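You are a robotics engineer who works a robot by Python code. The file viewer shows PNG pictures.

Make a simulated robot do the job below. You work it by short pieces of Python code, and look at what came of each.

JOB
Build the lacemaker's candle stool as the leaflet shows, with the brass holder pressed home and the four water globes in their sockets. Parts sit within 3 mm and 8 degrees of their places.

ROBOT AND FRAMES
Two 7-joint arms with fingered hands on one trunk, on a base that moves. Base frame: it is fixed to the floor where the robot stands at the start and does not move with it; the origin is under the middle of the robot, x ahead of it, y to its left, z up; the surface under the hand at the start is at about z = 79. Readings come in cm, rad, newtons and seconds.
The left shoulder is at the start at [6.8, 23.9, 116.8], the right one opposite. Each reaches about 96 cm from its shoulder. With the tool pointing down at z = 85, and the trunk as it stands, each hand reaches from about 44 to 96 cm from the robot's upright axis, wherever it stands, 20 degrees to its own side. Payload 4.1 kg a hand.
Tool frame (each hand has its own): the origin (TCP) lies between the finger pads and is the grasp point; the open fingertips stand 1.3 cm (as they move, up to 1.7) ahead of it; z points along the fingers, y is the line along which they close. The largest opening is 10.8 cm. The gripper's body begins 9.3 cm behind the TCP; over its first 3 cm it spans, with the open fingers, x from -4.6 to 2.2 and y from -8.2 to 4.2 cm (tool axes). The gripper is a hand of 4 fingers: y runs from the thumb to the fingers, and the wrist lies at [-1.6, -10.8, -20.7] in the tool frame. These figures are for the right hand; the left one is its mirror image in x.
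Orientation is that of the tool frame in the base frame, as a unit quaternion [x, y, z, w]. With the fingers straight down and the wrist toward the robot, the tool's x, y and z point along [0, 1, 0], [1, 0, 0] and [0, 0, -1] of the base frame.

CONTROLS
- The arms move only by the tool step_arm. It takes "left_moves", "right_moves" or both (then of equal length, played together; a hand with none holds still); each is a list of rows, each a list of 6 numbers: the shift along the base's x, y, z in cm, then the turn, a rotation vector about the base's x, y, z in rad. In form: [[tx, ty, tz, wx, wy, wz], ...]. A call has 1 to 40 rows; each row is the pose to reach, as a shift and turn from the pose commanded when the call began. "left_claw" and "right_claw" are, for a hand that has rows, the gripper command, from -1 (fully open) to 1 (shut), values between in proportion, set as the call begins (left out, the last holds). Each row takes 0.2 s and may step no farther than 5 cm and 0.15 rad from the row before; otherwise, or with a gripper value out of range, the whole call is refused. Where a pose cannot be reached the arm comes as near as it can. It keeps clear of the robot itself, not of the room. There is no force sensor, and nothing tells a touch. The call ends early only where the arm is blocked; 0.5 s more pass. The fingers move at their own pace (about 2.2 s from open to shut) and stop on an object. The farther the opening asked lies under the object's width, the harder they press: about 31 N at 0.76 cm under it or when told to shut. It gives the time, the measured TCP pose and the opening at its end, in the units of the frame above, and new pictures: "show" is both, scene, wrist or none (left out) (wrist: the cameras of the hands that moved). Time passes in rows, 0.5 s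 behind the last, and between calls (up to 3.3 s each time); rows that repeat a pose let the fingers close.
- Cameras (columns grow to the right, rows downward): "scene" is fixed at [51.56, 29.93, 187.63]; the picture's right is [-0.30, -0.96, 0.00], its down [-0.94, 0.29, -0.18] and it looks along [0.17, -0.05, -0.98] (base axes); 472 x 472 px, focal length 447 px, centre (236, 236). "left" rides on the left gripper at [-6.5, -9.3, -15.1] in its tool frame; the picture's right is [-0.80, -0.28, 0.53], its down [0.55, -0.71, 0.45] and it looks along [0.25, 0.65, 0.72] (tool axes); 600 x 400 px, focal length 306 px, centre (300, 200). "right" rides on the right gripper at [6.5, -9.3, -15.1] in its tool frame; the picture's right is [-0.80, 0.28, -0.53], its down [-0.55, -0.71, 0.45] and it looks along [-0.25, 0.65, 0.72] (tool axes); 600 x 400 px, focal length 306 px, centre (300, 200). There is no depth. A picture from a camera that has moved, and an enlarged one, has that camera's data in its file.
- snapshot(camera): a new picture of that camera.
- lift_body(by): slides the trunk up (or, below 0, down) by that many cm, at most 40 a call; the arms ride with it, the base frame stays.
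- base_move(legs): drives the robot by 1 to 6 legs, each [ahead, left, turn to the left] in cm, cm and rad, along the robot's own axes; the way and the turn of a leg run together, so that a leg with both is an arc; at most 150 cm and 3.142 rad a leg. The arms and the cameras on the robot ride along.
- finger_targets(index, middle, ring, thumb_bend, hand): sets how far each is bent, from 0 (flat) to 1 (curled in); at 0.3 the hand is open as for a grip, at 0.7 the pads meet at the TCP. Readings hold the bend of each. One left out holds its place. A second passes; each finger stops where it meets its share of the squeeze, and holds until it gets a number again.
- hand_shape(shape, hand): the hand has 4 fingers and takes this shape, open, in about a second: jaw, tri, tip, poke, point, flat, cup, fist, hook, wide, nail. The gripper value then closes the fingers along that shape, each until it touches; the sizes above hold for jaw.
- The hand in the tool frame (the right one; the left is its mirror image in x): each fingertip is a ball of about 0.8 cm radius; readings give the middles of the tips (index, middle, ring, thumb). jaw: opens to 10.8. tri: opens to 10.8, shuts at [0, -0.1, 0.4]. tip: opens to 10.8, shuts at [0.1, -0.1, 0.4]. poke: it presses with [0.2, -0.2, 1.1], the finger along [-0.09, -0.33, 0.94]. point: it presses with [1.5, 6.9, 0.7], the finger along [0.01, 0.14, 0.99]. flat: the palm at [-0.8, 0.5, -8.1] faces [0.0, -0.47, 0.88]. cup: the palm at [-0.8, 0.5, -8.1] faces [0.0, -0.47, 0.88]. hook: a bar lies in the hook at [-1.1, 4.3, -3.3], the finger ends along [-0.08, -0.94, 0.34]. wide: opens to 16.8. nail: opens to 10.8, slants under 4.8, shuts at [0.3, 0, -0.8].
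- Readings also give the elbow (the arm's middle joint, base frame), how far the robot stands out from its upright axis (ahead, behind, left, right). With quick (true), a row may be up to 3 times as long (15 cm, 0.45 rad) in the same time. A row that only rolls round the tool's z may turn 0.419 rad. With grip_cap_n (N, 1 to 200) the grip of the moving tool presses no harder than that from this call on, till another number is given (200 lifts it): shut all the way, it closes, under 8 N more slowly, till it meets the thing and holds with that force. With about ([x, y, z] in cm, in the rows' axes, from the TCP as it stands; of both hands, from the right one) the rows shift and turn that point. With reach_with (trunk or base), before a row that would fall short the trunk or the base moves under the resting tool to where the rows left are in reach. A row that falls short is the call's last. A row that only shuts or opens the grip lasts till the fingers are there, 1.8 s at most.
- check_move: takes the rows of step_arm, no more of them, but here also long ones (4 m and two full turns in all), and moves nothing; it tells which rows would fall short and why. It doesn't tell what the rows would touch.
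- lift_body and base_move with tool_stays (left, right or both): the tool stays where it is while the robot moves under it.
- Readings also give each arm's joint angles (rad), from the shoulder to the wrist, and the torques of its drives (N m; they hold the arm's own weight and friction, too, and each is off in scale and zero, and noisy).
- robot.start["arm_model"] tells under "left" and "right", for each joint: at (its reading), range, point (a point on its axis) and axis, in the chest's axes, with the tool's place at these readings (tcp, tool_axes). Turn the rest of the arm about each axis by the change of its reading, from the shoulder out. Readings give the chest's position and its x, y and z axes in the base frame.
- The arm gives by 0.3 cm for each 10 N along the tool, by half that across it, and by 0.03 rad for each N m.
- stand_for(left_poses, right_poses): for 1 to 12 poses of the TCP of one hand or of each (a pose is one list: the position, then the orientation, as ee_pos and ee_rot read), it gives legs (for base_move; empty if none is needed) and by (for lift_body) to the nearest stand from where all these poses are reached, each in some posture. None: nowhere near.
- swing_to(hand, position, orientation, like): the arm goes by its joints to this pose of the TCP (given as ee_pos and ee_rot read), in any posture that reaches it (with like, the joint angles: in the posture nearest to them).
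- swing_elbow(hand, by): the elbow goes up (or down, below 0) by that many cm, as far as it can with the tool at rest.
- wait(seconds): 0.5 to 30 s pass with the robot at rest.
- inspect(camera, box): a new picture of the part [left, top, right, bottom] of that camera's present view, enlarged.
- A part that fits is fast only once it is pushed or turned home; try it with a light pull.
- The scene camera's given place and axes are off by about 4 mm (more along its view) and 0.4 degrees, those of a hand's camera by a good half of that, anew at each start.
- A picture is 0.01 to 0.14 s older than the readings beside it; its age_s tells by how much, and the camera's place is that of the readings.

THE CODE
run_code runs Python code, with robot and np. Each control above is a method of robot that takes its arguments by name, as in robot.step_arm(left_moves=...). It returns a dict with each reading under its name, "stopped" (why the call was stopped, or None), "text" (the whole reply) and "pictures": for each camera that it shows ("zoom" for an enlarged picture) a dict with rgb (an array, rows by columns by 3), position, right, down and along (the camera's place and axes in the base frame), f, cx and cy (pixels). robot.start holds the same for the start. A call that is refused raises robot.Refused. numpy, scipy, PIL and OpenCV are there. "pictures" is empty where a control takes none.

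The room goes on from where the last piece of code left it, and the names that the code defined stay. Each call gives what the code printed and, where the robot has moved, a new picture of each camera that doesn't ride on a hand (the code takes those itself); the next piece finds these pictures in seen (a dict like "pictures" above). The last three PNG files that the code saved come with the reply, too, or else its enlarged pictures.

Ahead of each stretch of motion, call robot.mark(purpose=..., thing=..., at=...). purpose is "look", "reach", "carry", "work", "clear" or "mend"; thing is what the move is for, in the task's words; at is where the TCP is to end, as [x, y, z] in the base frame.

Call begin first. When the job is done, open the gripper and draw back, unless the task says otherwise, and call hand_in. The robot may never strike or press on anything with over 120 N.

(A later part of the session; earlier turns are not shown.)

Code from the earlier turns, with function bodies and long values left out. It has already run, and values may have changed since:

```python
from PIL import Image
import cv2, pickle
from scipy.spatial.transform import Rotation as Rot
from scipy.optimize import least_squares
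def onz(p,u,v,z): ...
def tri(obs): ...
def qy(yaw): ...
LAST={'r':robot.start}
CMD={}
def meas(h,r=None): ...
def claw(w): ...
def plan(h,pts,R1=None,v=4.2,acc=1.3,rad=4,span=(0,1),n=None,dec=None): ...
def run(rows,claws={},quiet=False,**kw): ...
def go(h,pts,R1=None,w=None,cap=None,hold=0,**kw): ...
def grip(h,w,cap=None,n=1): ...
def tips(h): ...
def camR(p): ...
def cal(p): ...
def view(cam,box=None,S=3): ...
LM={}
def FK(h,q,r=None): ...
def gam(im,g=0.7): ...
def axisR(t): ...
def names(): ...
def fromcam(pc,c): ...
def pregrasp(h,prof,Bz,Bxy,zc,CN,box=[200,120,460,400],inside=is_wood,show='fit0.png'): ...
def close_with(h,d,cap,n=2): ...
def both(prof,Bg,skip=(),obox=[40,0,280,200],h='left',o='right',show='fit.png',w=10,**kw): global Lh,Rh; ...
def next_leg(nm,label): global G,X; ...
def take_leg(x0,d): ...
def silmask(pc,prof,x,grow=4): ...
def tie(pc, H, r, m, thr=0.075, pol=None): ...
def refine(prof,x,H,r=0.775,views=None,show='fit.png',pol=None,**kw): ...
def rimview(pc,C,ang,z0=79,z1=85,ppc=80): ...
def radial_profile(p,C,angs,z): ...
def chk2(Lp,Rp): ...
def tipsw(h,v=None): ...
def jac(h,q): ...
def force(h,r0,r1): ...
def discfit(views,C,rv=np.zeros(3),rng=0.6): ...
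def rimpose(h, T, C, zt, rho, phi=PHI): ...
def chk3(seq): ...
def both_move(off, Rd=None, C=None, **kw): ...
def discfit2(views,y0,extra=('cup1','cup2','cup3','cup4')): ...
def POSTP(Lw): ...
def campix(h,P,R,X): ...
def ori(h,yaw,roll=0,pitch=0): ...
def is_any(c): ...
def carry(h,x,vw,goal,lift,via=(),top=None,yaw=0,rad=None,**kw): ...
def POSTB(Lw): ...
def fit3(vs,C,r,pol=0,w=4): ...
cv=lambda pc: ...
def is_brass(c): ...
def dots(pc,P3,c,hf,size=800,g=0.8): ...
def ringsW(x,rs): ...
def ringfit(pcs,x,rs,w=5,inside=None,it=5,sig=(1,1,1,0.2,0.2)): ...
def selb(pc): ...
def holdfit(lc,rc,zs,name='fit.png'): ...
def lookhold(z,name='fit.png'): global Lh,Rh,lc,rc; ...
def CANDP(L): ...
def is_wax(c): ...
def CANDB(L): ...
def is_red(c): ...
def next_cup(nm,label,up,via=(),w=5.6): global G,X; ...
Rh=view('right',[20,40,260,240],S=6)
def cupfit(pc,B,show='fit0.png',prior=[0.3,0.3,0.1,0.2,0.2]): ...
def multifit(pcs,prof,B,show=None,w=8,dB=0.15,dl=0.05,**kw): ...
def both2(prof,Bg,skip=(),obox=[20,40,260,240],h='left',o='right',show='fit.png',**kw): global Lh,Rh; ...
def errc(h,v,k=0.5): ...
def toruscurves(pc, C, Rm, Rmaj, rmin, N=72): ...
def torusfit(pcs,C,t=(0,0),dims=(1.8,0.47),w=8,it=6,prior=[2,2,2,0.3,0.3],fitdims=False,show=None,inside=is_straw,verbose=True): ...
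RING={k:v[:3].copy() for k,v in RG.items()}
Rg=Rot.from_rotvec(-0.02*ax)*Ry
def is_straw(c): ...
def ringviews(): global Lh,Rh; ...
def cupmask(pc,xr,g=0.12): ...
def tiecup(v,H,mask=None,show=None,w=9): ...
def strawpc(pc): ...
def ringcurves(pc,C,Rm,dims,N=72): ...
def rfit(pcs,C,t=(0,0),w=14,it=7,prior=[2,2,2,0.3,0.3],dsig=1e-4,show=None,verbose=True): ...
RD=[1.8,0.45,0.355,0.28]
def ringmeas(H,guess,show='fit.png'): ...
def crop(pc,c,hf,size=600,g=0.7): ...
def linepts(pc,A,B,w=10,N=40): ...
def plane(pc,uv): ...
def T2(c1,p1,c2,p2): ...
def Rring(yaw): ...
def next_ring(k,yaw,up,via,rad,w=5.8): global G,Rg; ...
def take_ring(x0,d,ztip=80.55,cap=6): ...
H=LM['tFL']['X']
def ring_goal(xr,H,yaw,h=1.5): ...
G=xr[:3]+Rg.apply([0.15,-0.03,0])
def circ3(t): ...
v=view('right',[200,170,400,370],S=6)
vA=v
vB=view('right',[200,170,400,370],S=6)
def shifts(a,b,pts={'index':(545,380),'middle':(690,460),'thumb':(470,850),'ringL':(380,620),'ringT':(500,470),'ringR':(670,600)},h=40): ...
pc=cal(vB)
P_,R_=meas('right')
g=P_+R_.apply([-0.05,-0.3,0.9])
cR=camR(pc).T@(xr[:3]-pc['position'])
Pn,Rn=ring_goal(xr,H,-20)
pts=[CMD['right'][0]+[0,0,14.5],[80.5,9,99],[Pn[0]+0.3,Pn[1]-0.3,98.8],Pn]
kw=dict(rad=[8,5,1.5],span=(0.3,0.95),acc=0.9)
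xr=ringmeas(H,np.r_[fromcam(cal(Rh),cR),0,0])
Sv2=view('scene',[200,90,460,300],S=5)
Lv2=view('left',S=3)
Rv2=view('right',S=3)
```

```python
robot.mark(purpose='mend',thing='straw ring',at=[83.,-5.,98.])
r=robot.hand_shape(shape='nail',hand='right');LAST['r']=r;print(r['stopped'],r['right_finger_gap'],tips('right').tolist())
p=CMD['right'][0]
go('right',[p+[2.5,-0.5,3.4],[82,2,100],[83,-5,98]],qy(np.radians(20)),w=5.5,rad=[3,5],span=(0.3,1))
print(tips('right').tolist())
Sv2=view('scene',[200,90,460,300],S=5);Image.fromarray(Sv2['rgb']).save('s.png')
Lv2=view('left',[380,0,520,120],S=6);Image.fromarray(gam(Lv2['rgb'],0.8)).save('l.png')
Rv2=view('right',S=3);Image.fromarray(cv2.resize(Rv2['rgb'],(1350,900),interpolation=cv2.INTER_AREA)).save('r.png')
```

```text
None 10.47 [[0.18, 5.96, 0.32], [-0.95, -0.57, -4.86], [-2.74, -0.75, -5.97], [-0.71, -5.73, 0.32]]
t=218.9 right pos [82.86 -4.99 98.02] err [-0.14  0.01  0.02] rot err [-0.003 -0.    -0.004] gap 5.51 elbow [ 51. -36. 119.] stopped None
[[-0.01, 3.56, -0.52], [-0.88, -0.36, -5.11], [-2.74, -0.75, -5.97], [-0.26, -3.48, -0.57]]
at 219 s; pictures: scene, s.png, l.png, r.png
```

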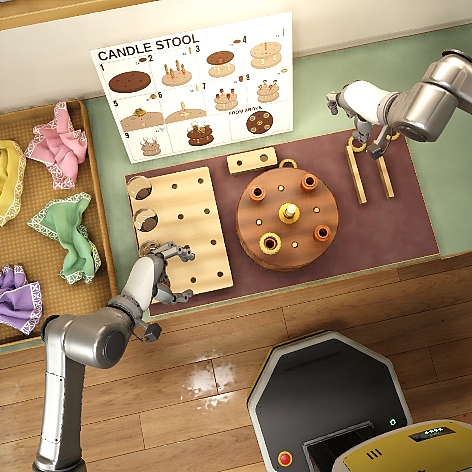

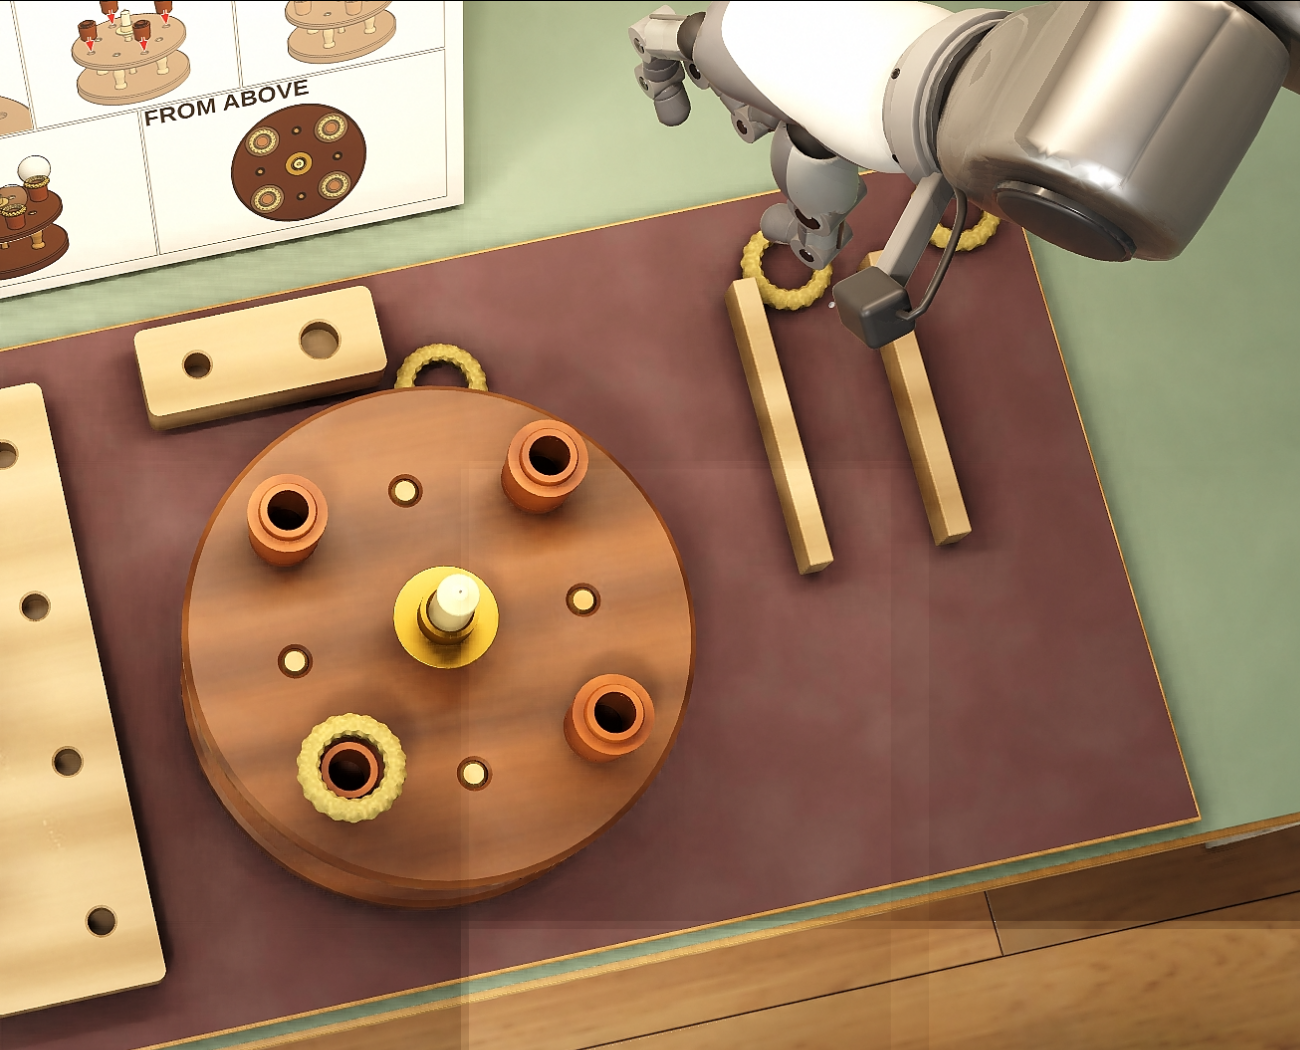

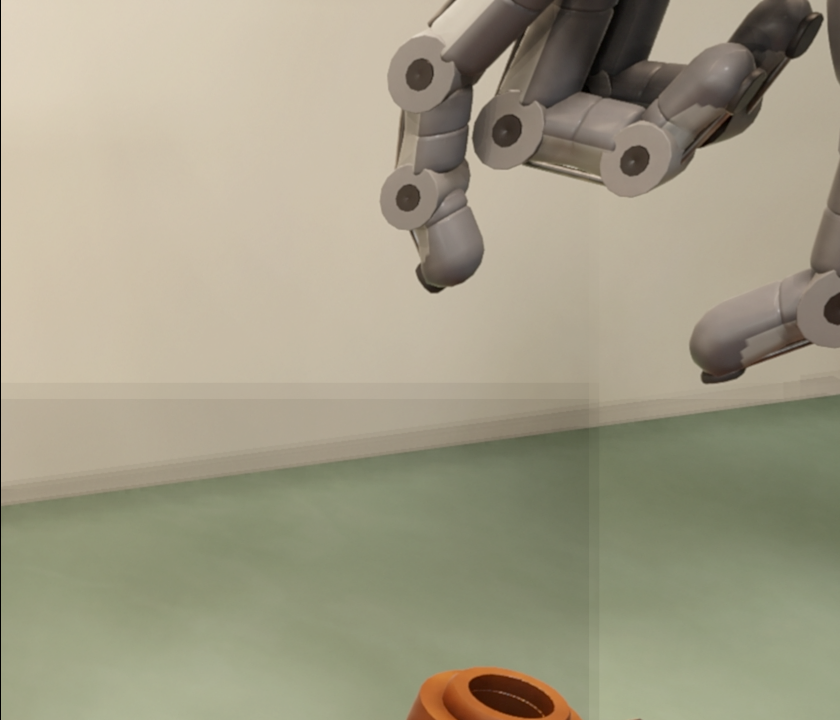

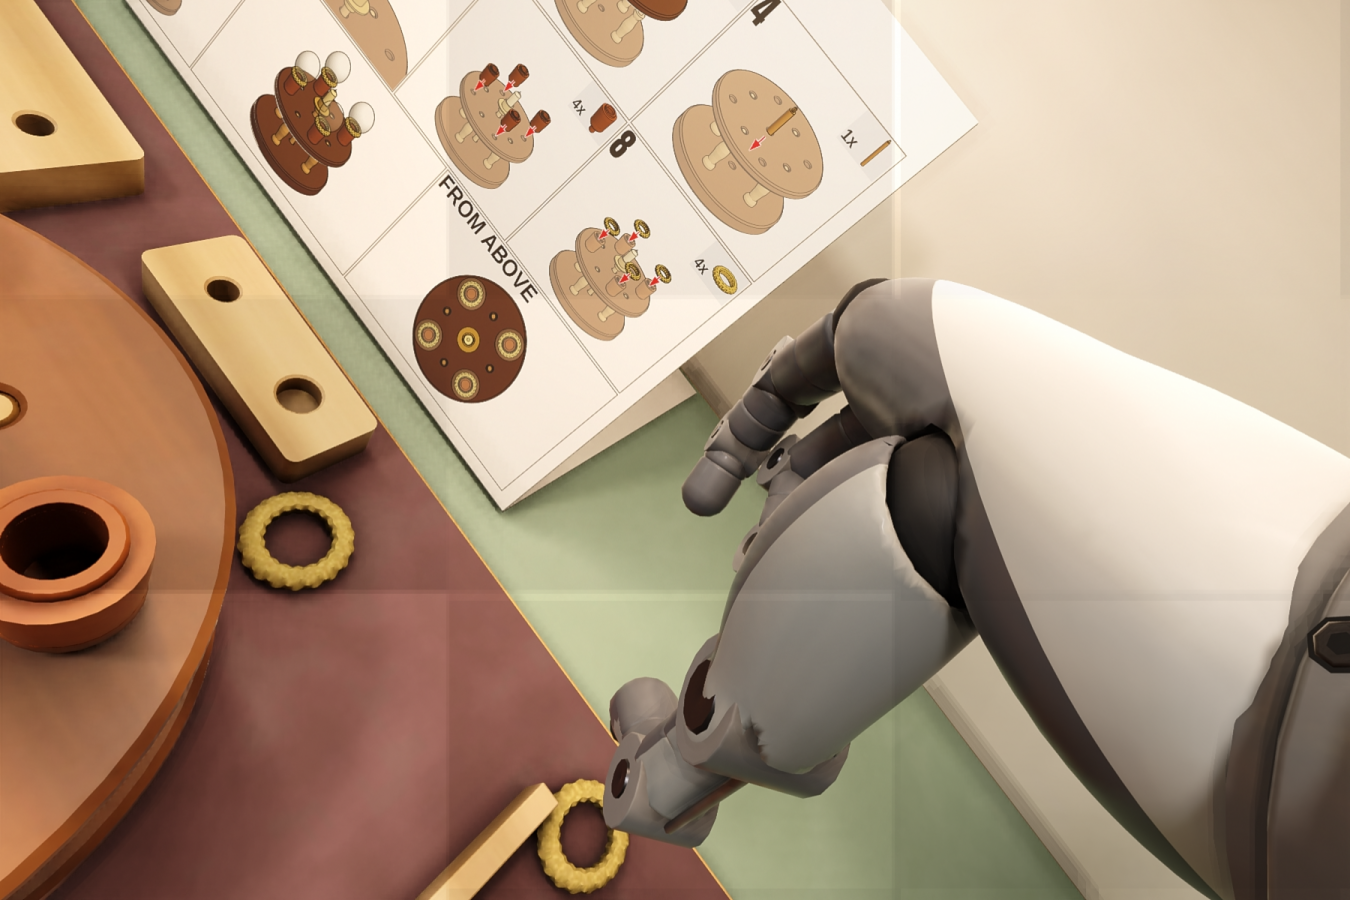

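```python
S2=cal(Sv2);R2c=cal(Rv2)
g=onz(R2c,296/0.75,541/0.75,80.37);print(g)
xl=rfit([R2c,S2],g,prior=[1,1,0.2,1e-3,1e-3],w=8,show='fit.png');RING['r1']=xl[:3].copy()
BLK=[onz(R2c,a/0.75,b/0.75,82.0) for a,b in [(292,468),(379,425),(243,234),(140,252)]];print(np.round(BLK,2))
BLKs=[onz(S2,a,b,82.0) for a,b in [(388,368),(370,283),(132,331),(150,418)]];print(np.round(BLKs,2))
def nail_ring(k,yaw,pre,rad,span=(0.1,0.7),wait=0,w=4.8):
    global G,Rg
    Rg=qy(np.radians(yaw));G=RING[k]+Rg.apply([0.05,0,0]);G[2]=80.9
    robot.mark(purpose='reach',thing='straw ring',at=list(map(float,G)))
    rows=[[0.]*6]*wait+plan('right',[np.array(q,float) for q in pre]+[[G[0],G[1],90],G],Rg,rad=rad,span=span,dec=0.6)
    t=robot.check_move(right_moves=rows)['text'].split('\n')[0];print(t);assert 'every row' in t
    run({'right':rows},{'right':claw(w)})
    v=view('right',[180,150,420,390],S=5);pc=cal(v)
    x=rfit([pc],RING[k],prior=[1,1,0.05,1e-3,1e-3],w=20,show='fit0.png')
    tw=tipsw('right');print(tips('right')[[0,3]].tolist(),tw[[0,3]])
    d=x[:3]-tw[[0,3]].mean(0);print('grasp error',d);return x[:5],d,v
x0,d,vw=nail_ring('r3',-5.6,[],[7])
Image.fromarray(gam(vw['rgb'],0.8)).save('v.png')
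```

```text
[82.262  5.434 80.37 ]
C [82.5   5.5  80.14] lean [-0.  0.] dims [1.8   0.45  0.355 0.28 ] n 167 med 1.24 sd [0.02 0.01 0.06 0.06 0.06]
[[83.62  7.94 82.  ]
 [88.13  7.77 82.  ]
 [89.38 19.6  82.  ]
 [84.88 20.05 82.  ]]
[[83.77  8.12 82.  ]
 [88.24  7.57 82.  ]
 [89.4  19.63 82.  ]
 [84.84 20.12 82.  ]]
every row is in reach
t=221.8 right pos [ 83.78 -22.5   80.84] err [ 0.02  0.04 -0.06] rot err [0.003 0.003 0.003] gap 4.86 elbow [ 46. -41. 112.] stopped None
C [ 83.68 -22.7   80.36] lean [ 0. -0.] dims [1.8   0.45  0.355 0.28 ] n 47 med 1.56 sd [0.03 0.02 0.04 0.06 0.06]
[[0.02, 3.12, -0.72], [-0.25, -3.25, -0.82]] [[ 86.89  -22.777  81.551]
 [ 80.523 -22.444  81.669]]
grasp error [-0.026 -0.091 -1.249]
at 222 s; pictures: scene, fit.png, fit0.png, v.png
```

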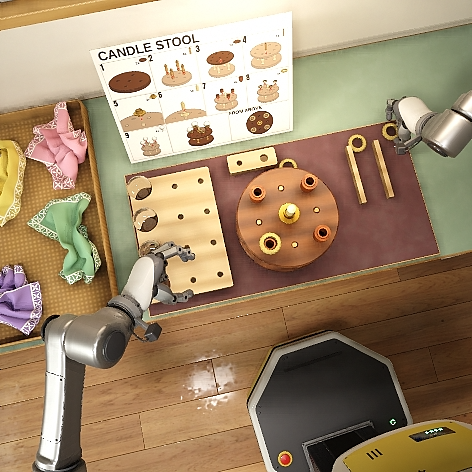

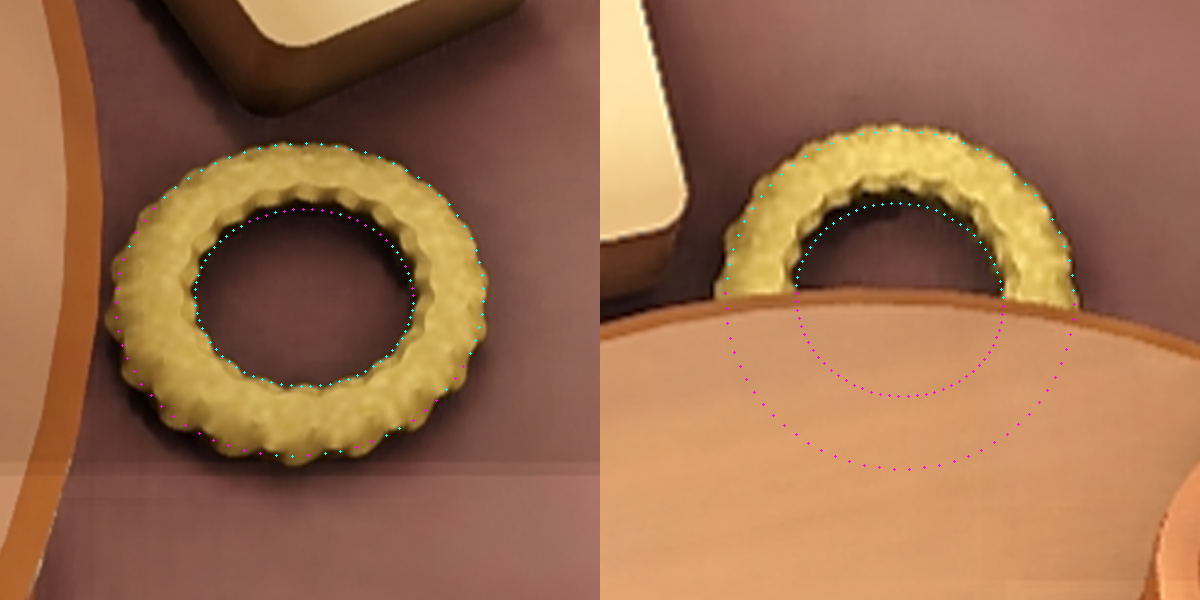

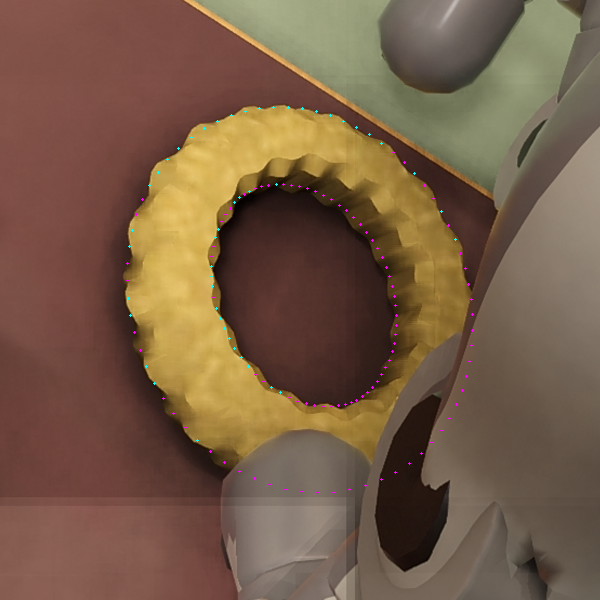

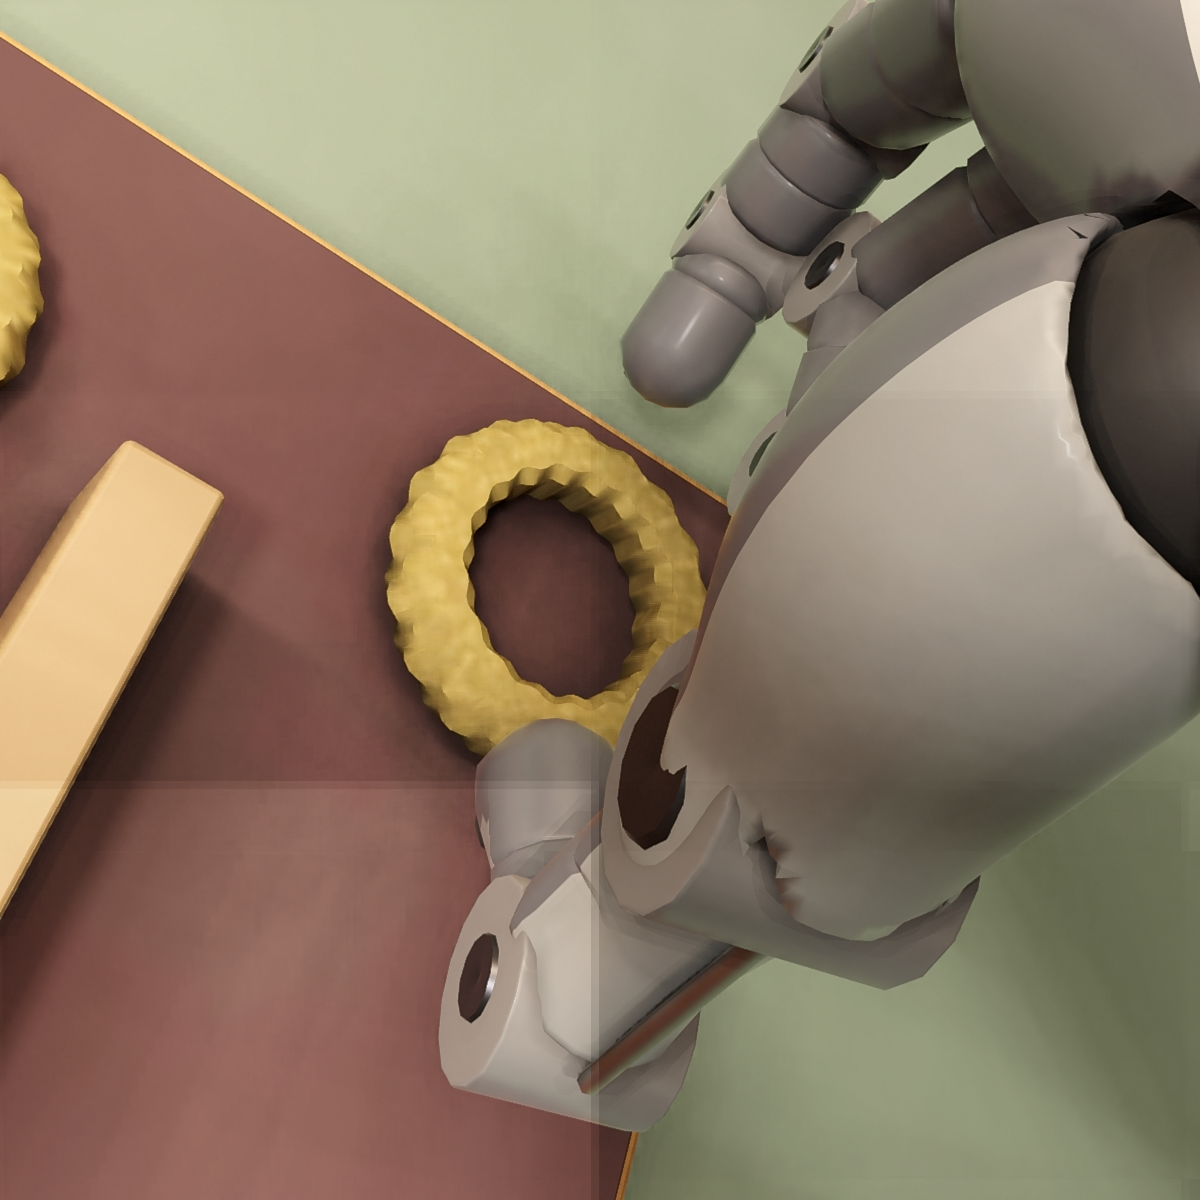

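```python
r0=LAST['r']
r1=go('right',[CMD['right'][0]+[d[0],d[1],-0.95]],n=3);print(force('right',r0,r1),tipsw('right')[[0,3],2])
r2=grip('right',0,5,n=1);print(force('right',r0,r2),tips('right')[[0,3]].tolist(),tipsw('right')[[0,3]])
vA=view('right',[200,170,400,370],S=6);Image.fromarray(gam(vA['rgb'],0.8)).save('v.png')
```

```text
t=222.7 right pos [ 83.73 -22.53  79.91] err [-0.    0.1  -0.04] rot err [ 0.006 -0.     0.003] gap 4.78 elbow [ 46. -41. 111.] stopped None
[-0.633  1.013 -1.921] [80.699 80.729]
t=223.8 right pos [ 83.65 -22.66  80.05] err [-0.08 -0.03  0.1 ] rot err [0.004 0.001 0.003] gap 3.94 elbow [ 46. -41. 111.] stopped None
[ 1.647  0.495 -1.658] [[0.11, 2.62, -0.74], [-0.11, -2.85, -0.88]] [[ 86.27  -22.802  80.786]
 [ 80.803 -22.504  80.934]]
at 224 s; pictures: scene, v.png
```

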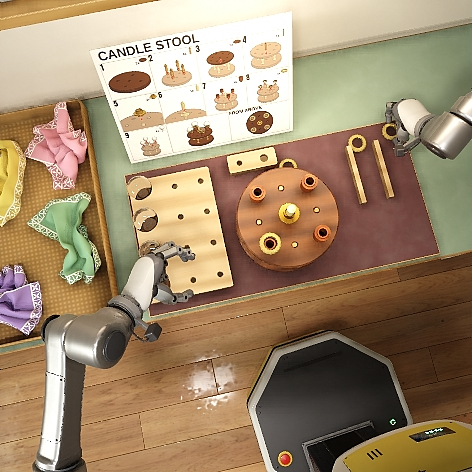

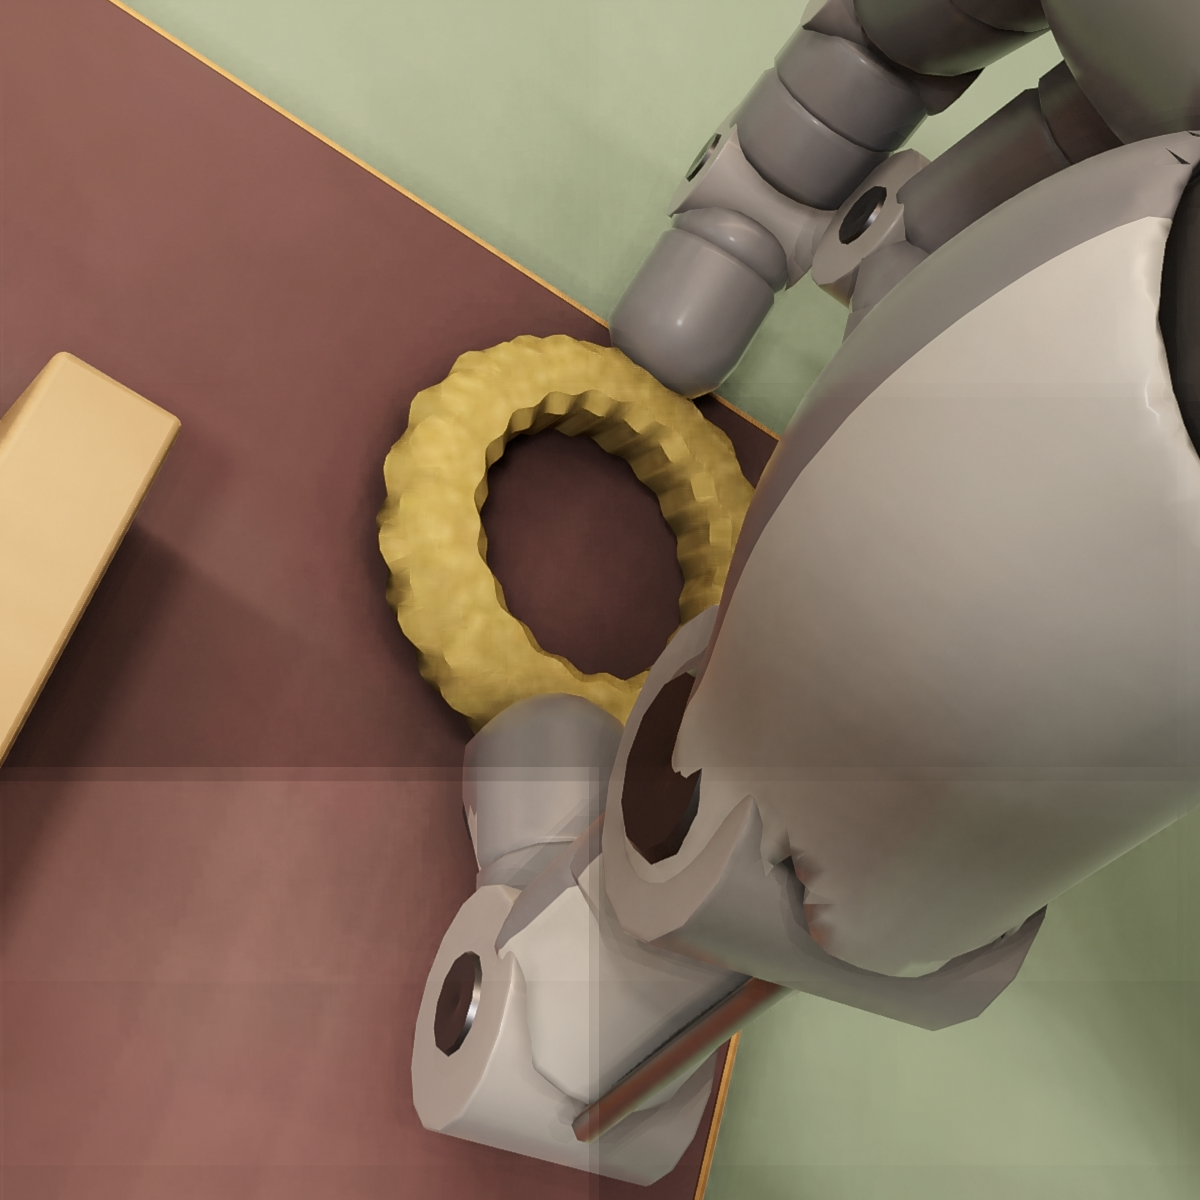

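```python
H=LM['tNR']['X']
robot.mark(purpose='carry',thing='straw ring',at=list(map(float,H+[0,0,4.0])))
run({'right':[[0,0,z,0,0,0] for z in (0.5,1.3,2.1,2.9)]});print(tips('right')[[0,3]].tolist())
vB=view('right',[200,170,400,370],S=6)
PN={'index':(690,300),'thumb':(545,740),'thumbj':(460,1000),'ringL':(440,520),'ringT':(550,400),'ringR':(700,520),'ringB':(520,650)}
print(shifts(vA,vB,PN))
Image.fromarray(np.hstack([gam(vA['rgb'][200:900,300:900],0.8),gam(vB['rgb'][200:900,300:900],0.8)])).save('v.png')
```

```text
t=225.0 right pos [ 83.8  -22.63  82.84] err [ 0.07  0.   -0.01] rot err [0.004 0.001 0.003] gap 3.81 elbow [ 46. -41. 113.] stopped None
[[0.11, 2.62, -0.74], [-0.11, -2.65, -0.95]]
{'index': (-2, 2, 0.99), 'thumb': (-4, 0, 0.86), 'thumbj': (1, -8, 0.99), 'ringL': (-5, 2, 0.9), 'ringT': (-2, 1, 0.86), 'ringR': (-3, 3, 0.92), 'ringB': (-6, 2, 0.99)}
at 225 s; pictures: scene, v.png
```

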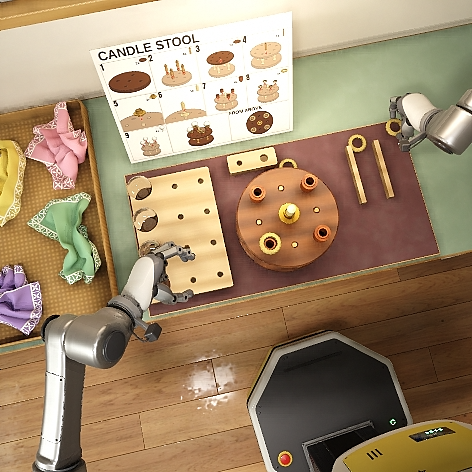

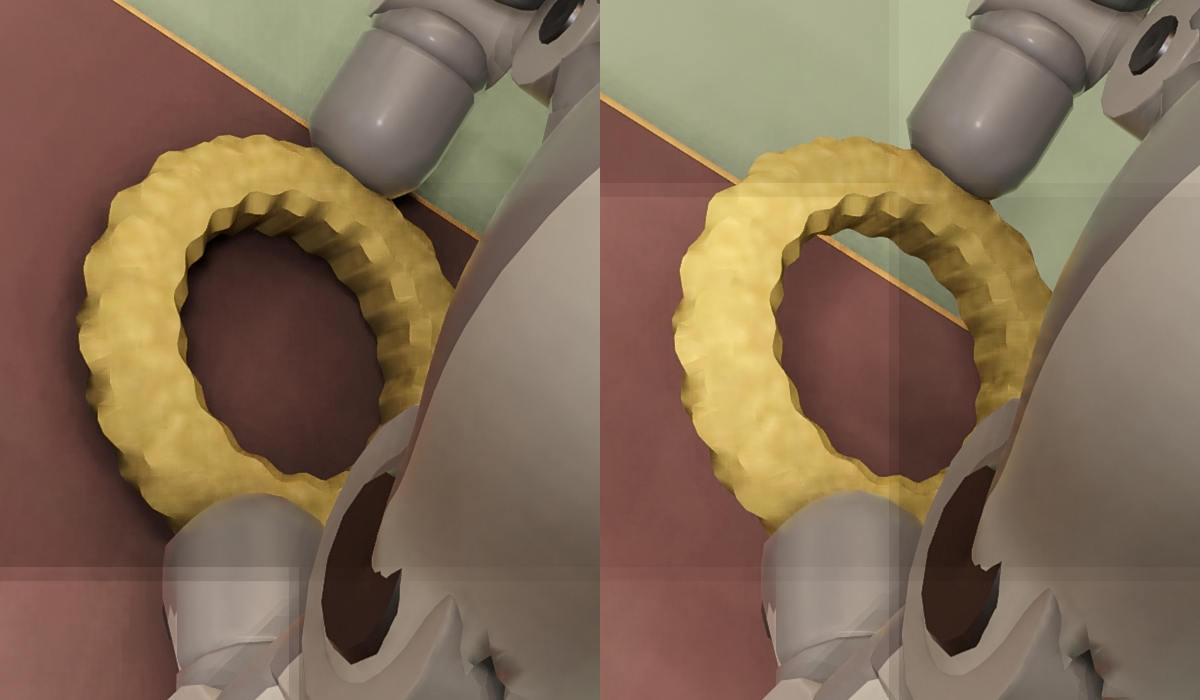

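```python
go('right',[[79.5,-17.5,85.5]],n=5);print(tips('right')[[0,3]].tolist())
vC=view('right',[200,170,400,370],S=6)
print(shifts(vB,vC,PN))
Image.fromarray(np.hstack([gam(vB['rgb'][200:900,300:900],0.8),gam(vC['rgb'][200:900,300:900],0.8)])).save('v.png')
```

```text
t=226.4 right pos [ 79.43 -17.48  85.63] err [-0.07  0.02  0.13] rot err [0.004 0.001 0.003] gap 1.54 elbow [ 46. -42. 115.] stopped None
[[0.22, 1.63, -0.72], [0.14, -1.69, -0.93]]
{'index': (-13, 45, 0.62), 'thumb': (21, -2, 0.56), 'thumbj': (-39, -27, 0.38), 'ringL': (-28, 45, 0.75), 'ringT': (-1, 8, 0.54), 'ringR': (16, 34, 0.58), 'ringB': (45, -45, 0.09)}
at 227 s; pictures: scene, v.png
```

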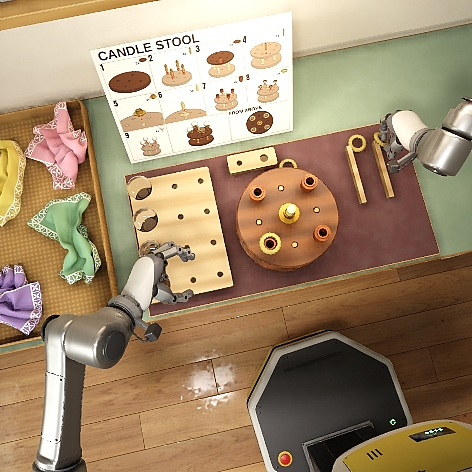

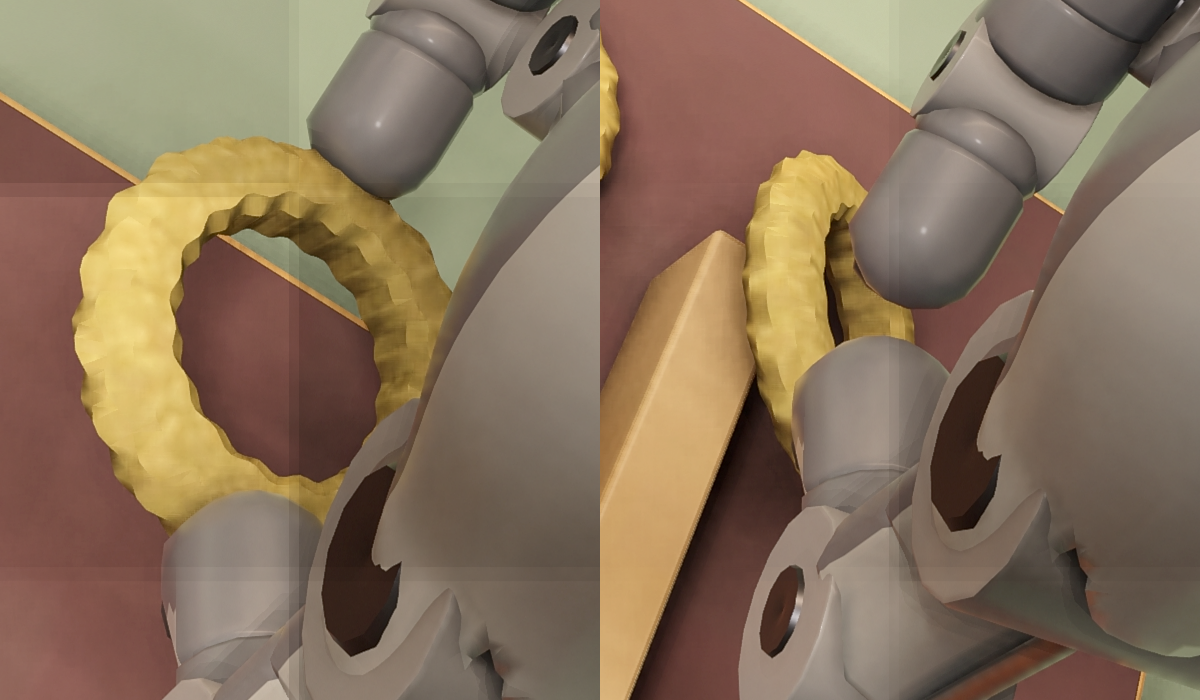

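```python
Sv2=view('scene',[330,100,430,210],S=6);Image.fromarray(cv2.resize(Sv2['rgb'],None,fx=1.5,fy=1.5,interpolation=cv2.INTER_CUBIC)).save('s.png')
Rv2=view('right',[180,140,420,380],S=5);Image.fromarray(gam(Rv2['rgb'],0.8)).save('r.png')
Lv2=view('left',[440,90,560,200],S=6);Image.fromarray(gam(Lv2['rgb'],0.8)).save('l.png')
```

```text
at 227 s; pictures: s.png, r.png, l.png
```

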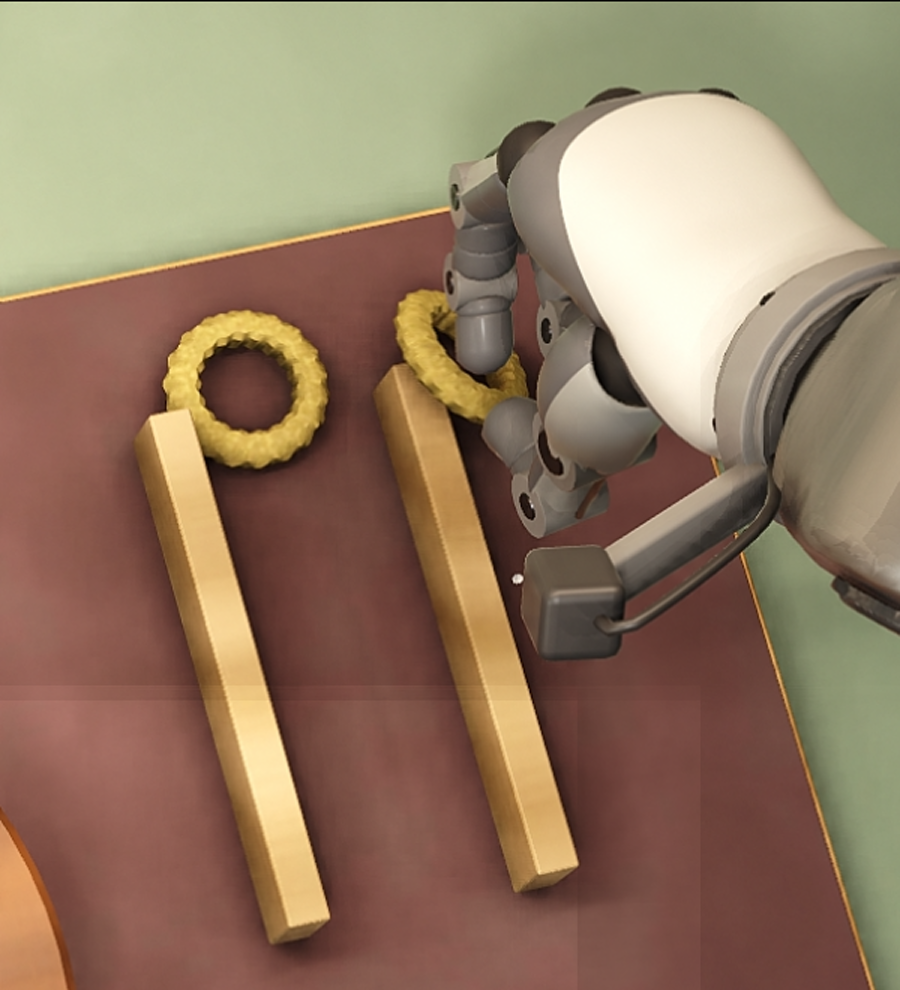

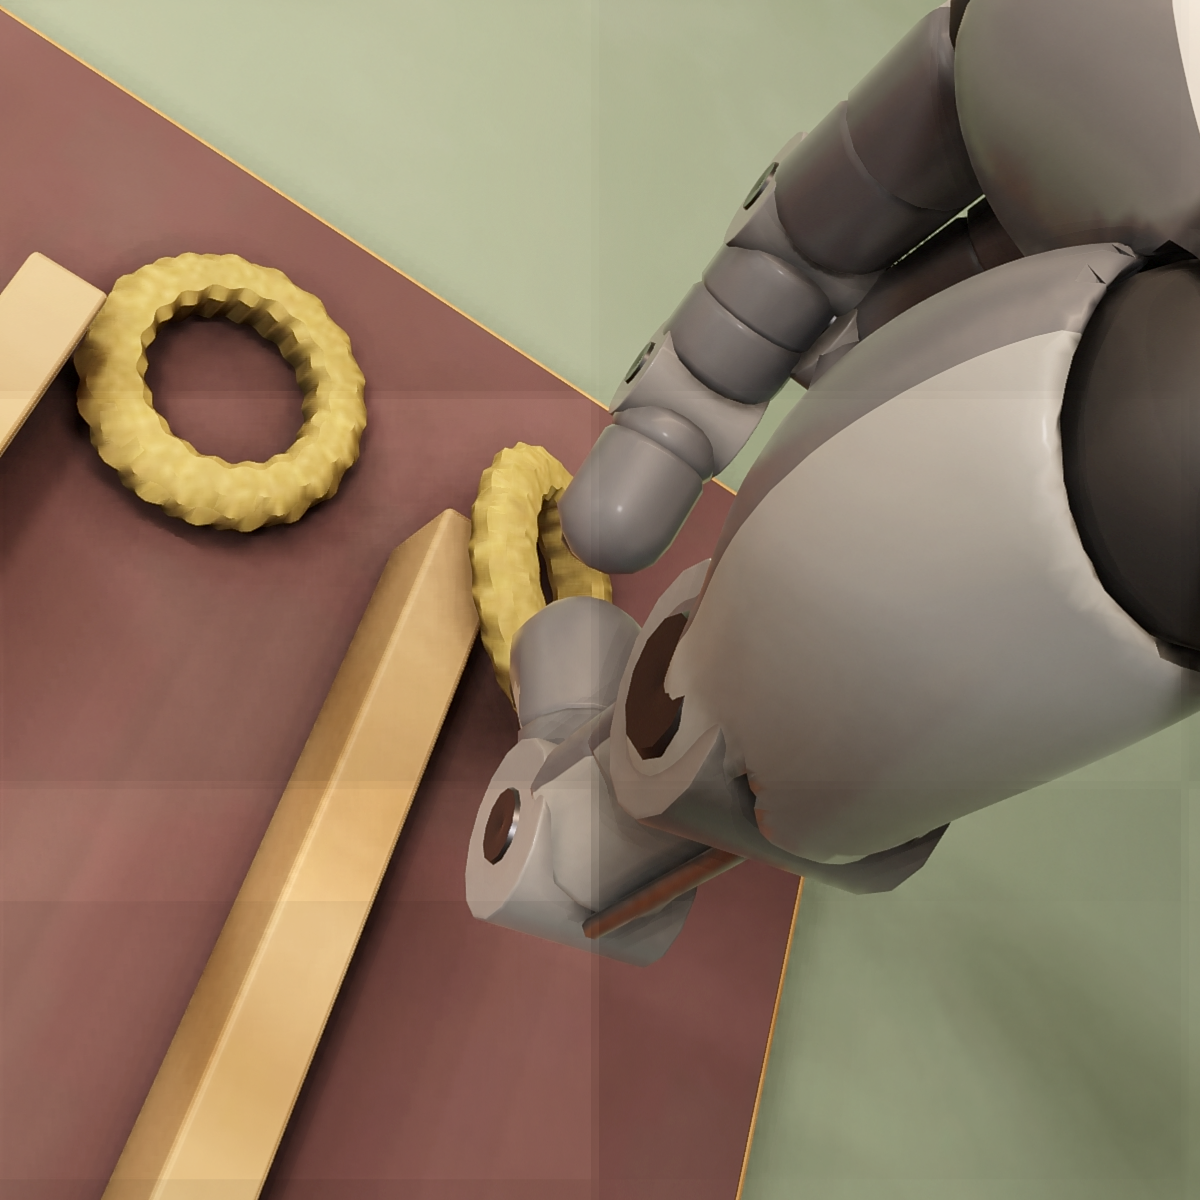

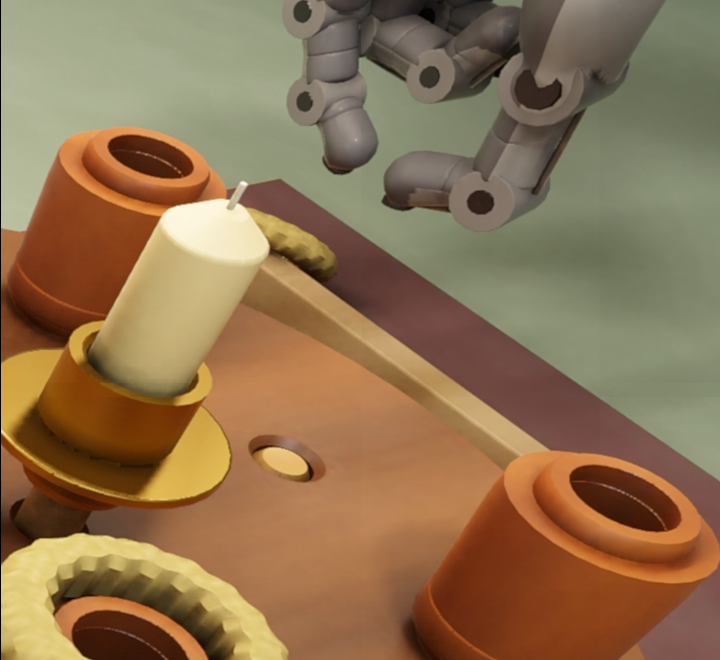

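```python
S2=cal(Sv2);R2c=cal(Rv2)
g,e=tri([(S2,462/1.5,357/1.5),(R2c,545,580)]);print(g,e)
best=None
for tl in (30,38,46):
    t0=np.radians(tl)*np.array([0.44,-0.9])
    xa=rfit([R2c,S2],g,t0,prior=[1,1,1,0.3,0.3],w=20,it=9,show='fit.png' if tl==38 else None)
    if tl==38: xA=xa[:5]
n=axisR(xA[3:])[:,2];print('normal',n,'tilt',np.degrees(np.linalg.norm(xA[3:])),'axis yaw',np.degrees(np.arctan2(n[0],-n[1])))
print('lowest',xA[2]-1.8*np.sin(np.linalg.norm(xA[3:]))-0.5)
```

```text
[ 82.08  -18.865  81.542] [0.0325321473328472, 0.032532147332867474]
C [ 82.14 -19.05  81.26] lean [ 12.5 -36.7] dims [1.8   0.45  0.355 0.28 ] n 111 med 1.18 sd [0.05 0.04 0.09 0.54 0.71]
C [ 82.13 -19.05  81.28] lean [ 12.8 -36.7] dims [1.8   0.45  0.355 0.28 ] n 114 med 1.47 sd [0.05 0.04 0.08 0.53 0.71]
C [ 82.15 -19.05  81.24] lean [ 12.4 -37. ] dims [1.8   0.45  0.355 0.28 ] n 112 med 1.09 sd [0.05 0.04 0.08 0.53 0.71]
normal [ 0.207 -0.592  0.779] tilt 38.84811893006983 axis yaw 19.24789042581131
lowest 79.6545227322712
at 227 s; pictures: fit.png
```

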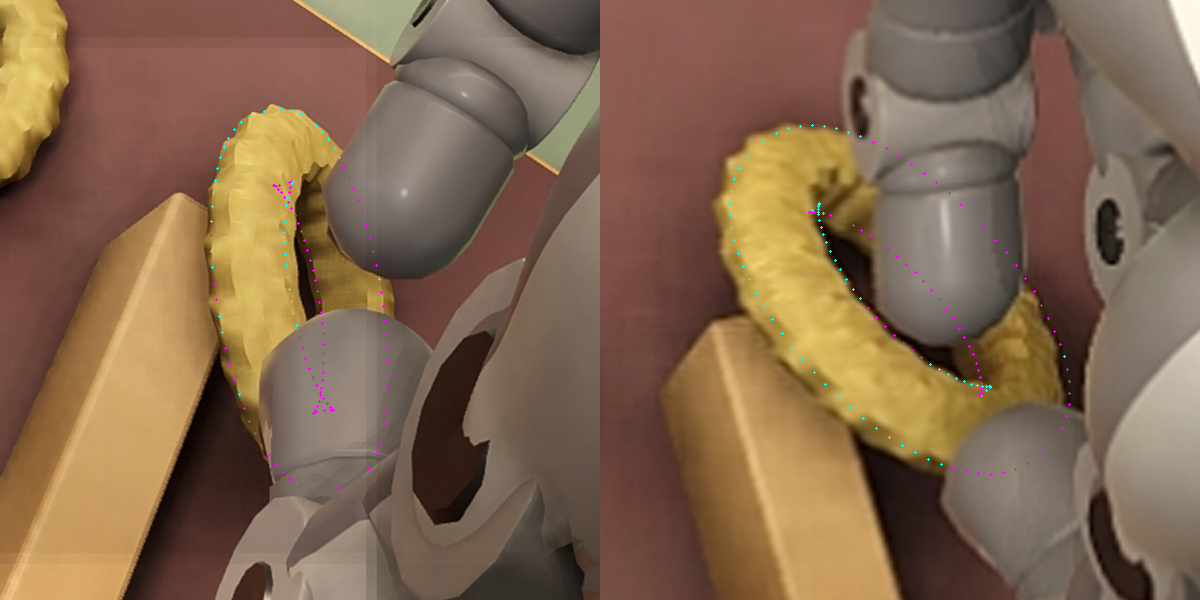

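```python
RD0=list(RD);RD=[1.8,0.45,0.45,0.40]
xA=rfit([R2c,S2],[82.08,-19.0,81.46],xA[3:],prior=[1,1,0.05,0.3,0.3],w=12,it=7,show='fit.png')[:5]
n=axisR(xA[3:])[:,2];print('normal',n,'tilt',np.degrees(np.linalg.norm(xA[3:])),'axis yaw',np.degrees(np.arctan2(n[0],-n[1])))
def toolfor(n,yaw):
    z=-np.array(n);y=np.array([np.cos(np.radians(yaw)),np.sin(np.radians(yaw)),0]);y[2]=-(y[:2]@z[:2])/z[2];y/=np.linalg.norm(y)
    return Rot.from_matrix(np.c_[np.cross(y,z),y,z])
for yw in (20,12,5):
    RA=toolfor(n,yw);GA=xA[:3]-RA.apply([-0.25,0,0.25])
    print(yw,GA,chk3({'right':[(GA+3*n,RA),(GA,RA)]}))
    print(np.round(GA+RA.apply([[0.9,3.7,0.42],[-1,3.7,0.42],[-0.45,-3.65,0.3]]),2).tolist())
print(LAST['r']['right_joint angles'])
```

```text
C [ 82.02 -18.98  81.43] lean [ 13.8 -38.3] dims [1.8  0.45 0.45 0.4 ] n 111 med 1.73 sd [0.03 0.03 0.04 0.47 0.98]
normal [ 0.221 -0.614  0.758] tilt 40.75042562472015 axis yaw 19.776302926055294
20 [ 82.014 -18.956  81.781] right hand would fall short: row 1, 2 (row 1: joint 7 at its end (1 is at the shoulder); short by 2.1 cm and 0.367 rad; another posture of the arm reaches the last pose; with reach_with the robot looks for a place from which the rows are in reach)
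[[85.16, -16.79, 82.06], [85.66, -18.14, 80.82], [78.64, -20.34, 81.25]]
12 [ 82.058 -18.943  81.778] right hand would fall short: row 1, 2 (row 1: joint 7 at its end (1 is at the shoulder); short by 1.5 cm and 0.227 rad; another posture of the arm reaches the last pose; with reach_with the robot looks for a place from which the rows are in reach)
[[85.48, -17.24, 81.61], [85.65, -18.68, 80.39], [78.48, -19.86, 81.68]]
5 [ 82.096 -18.938  81.772] right hand would fall short: row 1, 2 (row 1: joint 7 at its end (1 is at the shoulder); short by 0.6 cm and 0.087 rad; another posture of the arm reaches the last pose; with reach_with the robot looks for a place from which the rows are in reach)
[[85.66, -17.66, 81.21], [85.54, -19.15, 80.04], [78.45, -19.42, 82.05]]
[1.134, 1.04, -1.183, 1.557, -2.208, 1.038, -2.126]
at 227 s; pictures: scene, fit.png
```

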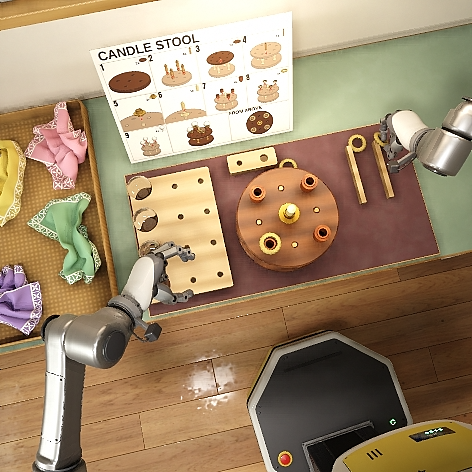

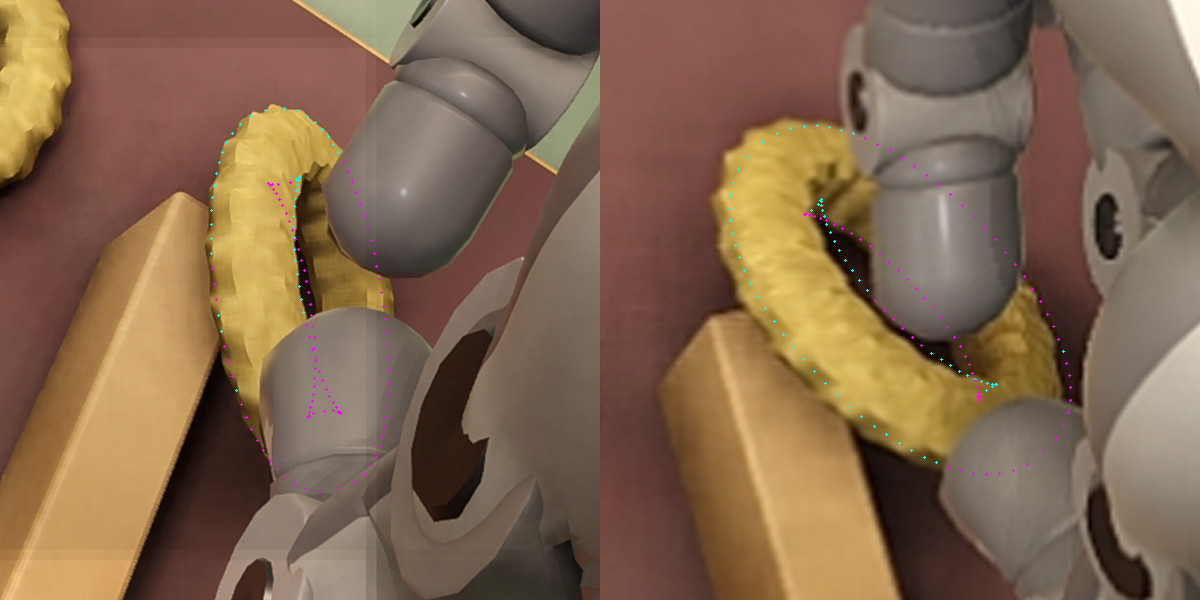

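```python
RA=toolfor(n,20);GA=xA[:3]-RA.apply([-0.25,0,0.25])
lo,hi=np.array(robot.start['arm_model']['right']['range']).T
q0=np.array(LAST['r']['right_joint angles'])
a0,b0,e0=FK('right',q0);print(a0,meas('right')[0],e0)
def ikfix(P,R,q,j,val):
    def f(q):
        a,b,_=FK('right',q);return np.r_[(a-P)/30,(b*R.inv()).as_rotvec(),q[j]-val]
    s=least_squares(f,q);return s.x,np.abs(s.fun).max()
for dz in (0,-10,10):
    q=q0.copy()
    for v3 in (-1.6,-1.3,-1.0,-0.7,-0.4,-0.1,0.2):
        q,e=ikfix(GA-[0,0,dz]+(a0-meas('right')[0]),RA,q,2,v3);print(dz,np.round(q,2),'%.3f'%e,'ok' if ((q>lo)&(q<hi)).all() else '')
```

```text
[ 79.04  -17.717  85.682] [ 79.43 -17.48  85.63] [[ 15.99   -8.792 117.283]
 [ 17.947 -15.78  118.477]
 [ 25.616 -24.25  117.312]
 [ 45.808 -41.887 114.219]
 [ 55.66  -37.222 112.559]
 [ 68.104 -18.424 106.381]
 [ 71.395 -18.714 101.981]]
0 [ 1.05  0.97 -1.6   0.97 -0.15  0.72 -3.96] 0.000 
0 [ 0.94  0.93 -1.3   0.89 -0.48  0.8  -3.81] 0.000 
0 [ 0.84  0.86 -1.    0.84 -0.79  0.9  -3.7 ] 0.000 
0 [ 0.77  0.78 -0.7   0.8  -1.08  1.01 -3.63] 0.000 
0 [ 0.72  0.69 -0.4   0.77 -1.37  1.13 -3.59] 0.000 
0 [ 0.7   0.58 -0.1   0.77 -1.66  1.26 -3.58] 0.000 
0 [ 0.7   0.47  0.2   0.78 -1.94  1.39 -3.61] 0.000 
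-10 [ 1.19  1.1  -1.6   1.12 -0.26  0.74 -3.77] 0.000 
-10 [ 1.05  1.06 -1.3   1.05 -0.55  0.82 -3.62] 0.000 
-10 [ 0.94  1.   -1.    1.   -0.83  0.93 -3.5 ] 0.000 
-10 [ 0.85  0.91 -0.7   0.97 -1.1   1.06 -3.42] 0.000 
-10 [ 0.78  0.8  -0.4   0.95 -1.38  1.2  -3.38] 0.000 
-10 [ 0.75  0.67 -0.1   0.94 -1.65  1.35 -3.37] 0.000 
-10 [ 0.75  0.53  0.2   0.95 -1.94  1.51 -3.4 ] 0.000 
10 [ 1.11  0.76 -1.6   0.7  -3.33 -0.79 -0.74] 0.000 
10 [ 1.01  0.78 -1.3   0.8  -3.69 -0.78 -0.58] 0.000 
10 [ 0.89  0.77 -1.    0.87 -4.05 -0.82 -0.42] 0.000 
10 [ 0.78  0.71 -0.7   0.91 -4.36 -0.92 -0.31] 0.000 
10 [ 0.71  0.6  -0.4   0.93 -4.65 -1.05 -0.27] 0.000 
10 [ 0.68  0.48 -0.1   0.92 -4.93 -1.2  -0.28] 0.000 
10 [ 0.7   0.34  0.2   0.89 -5.2  -1.35 -0.35] 0.000
at 227 s; pictures: none, as the robot has not moved
```

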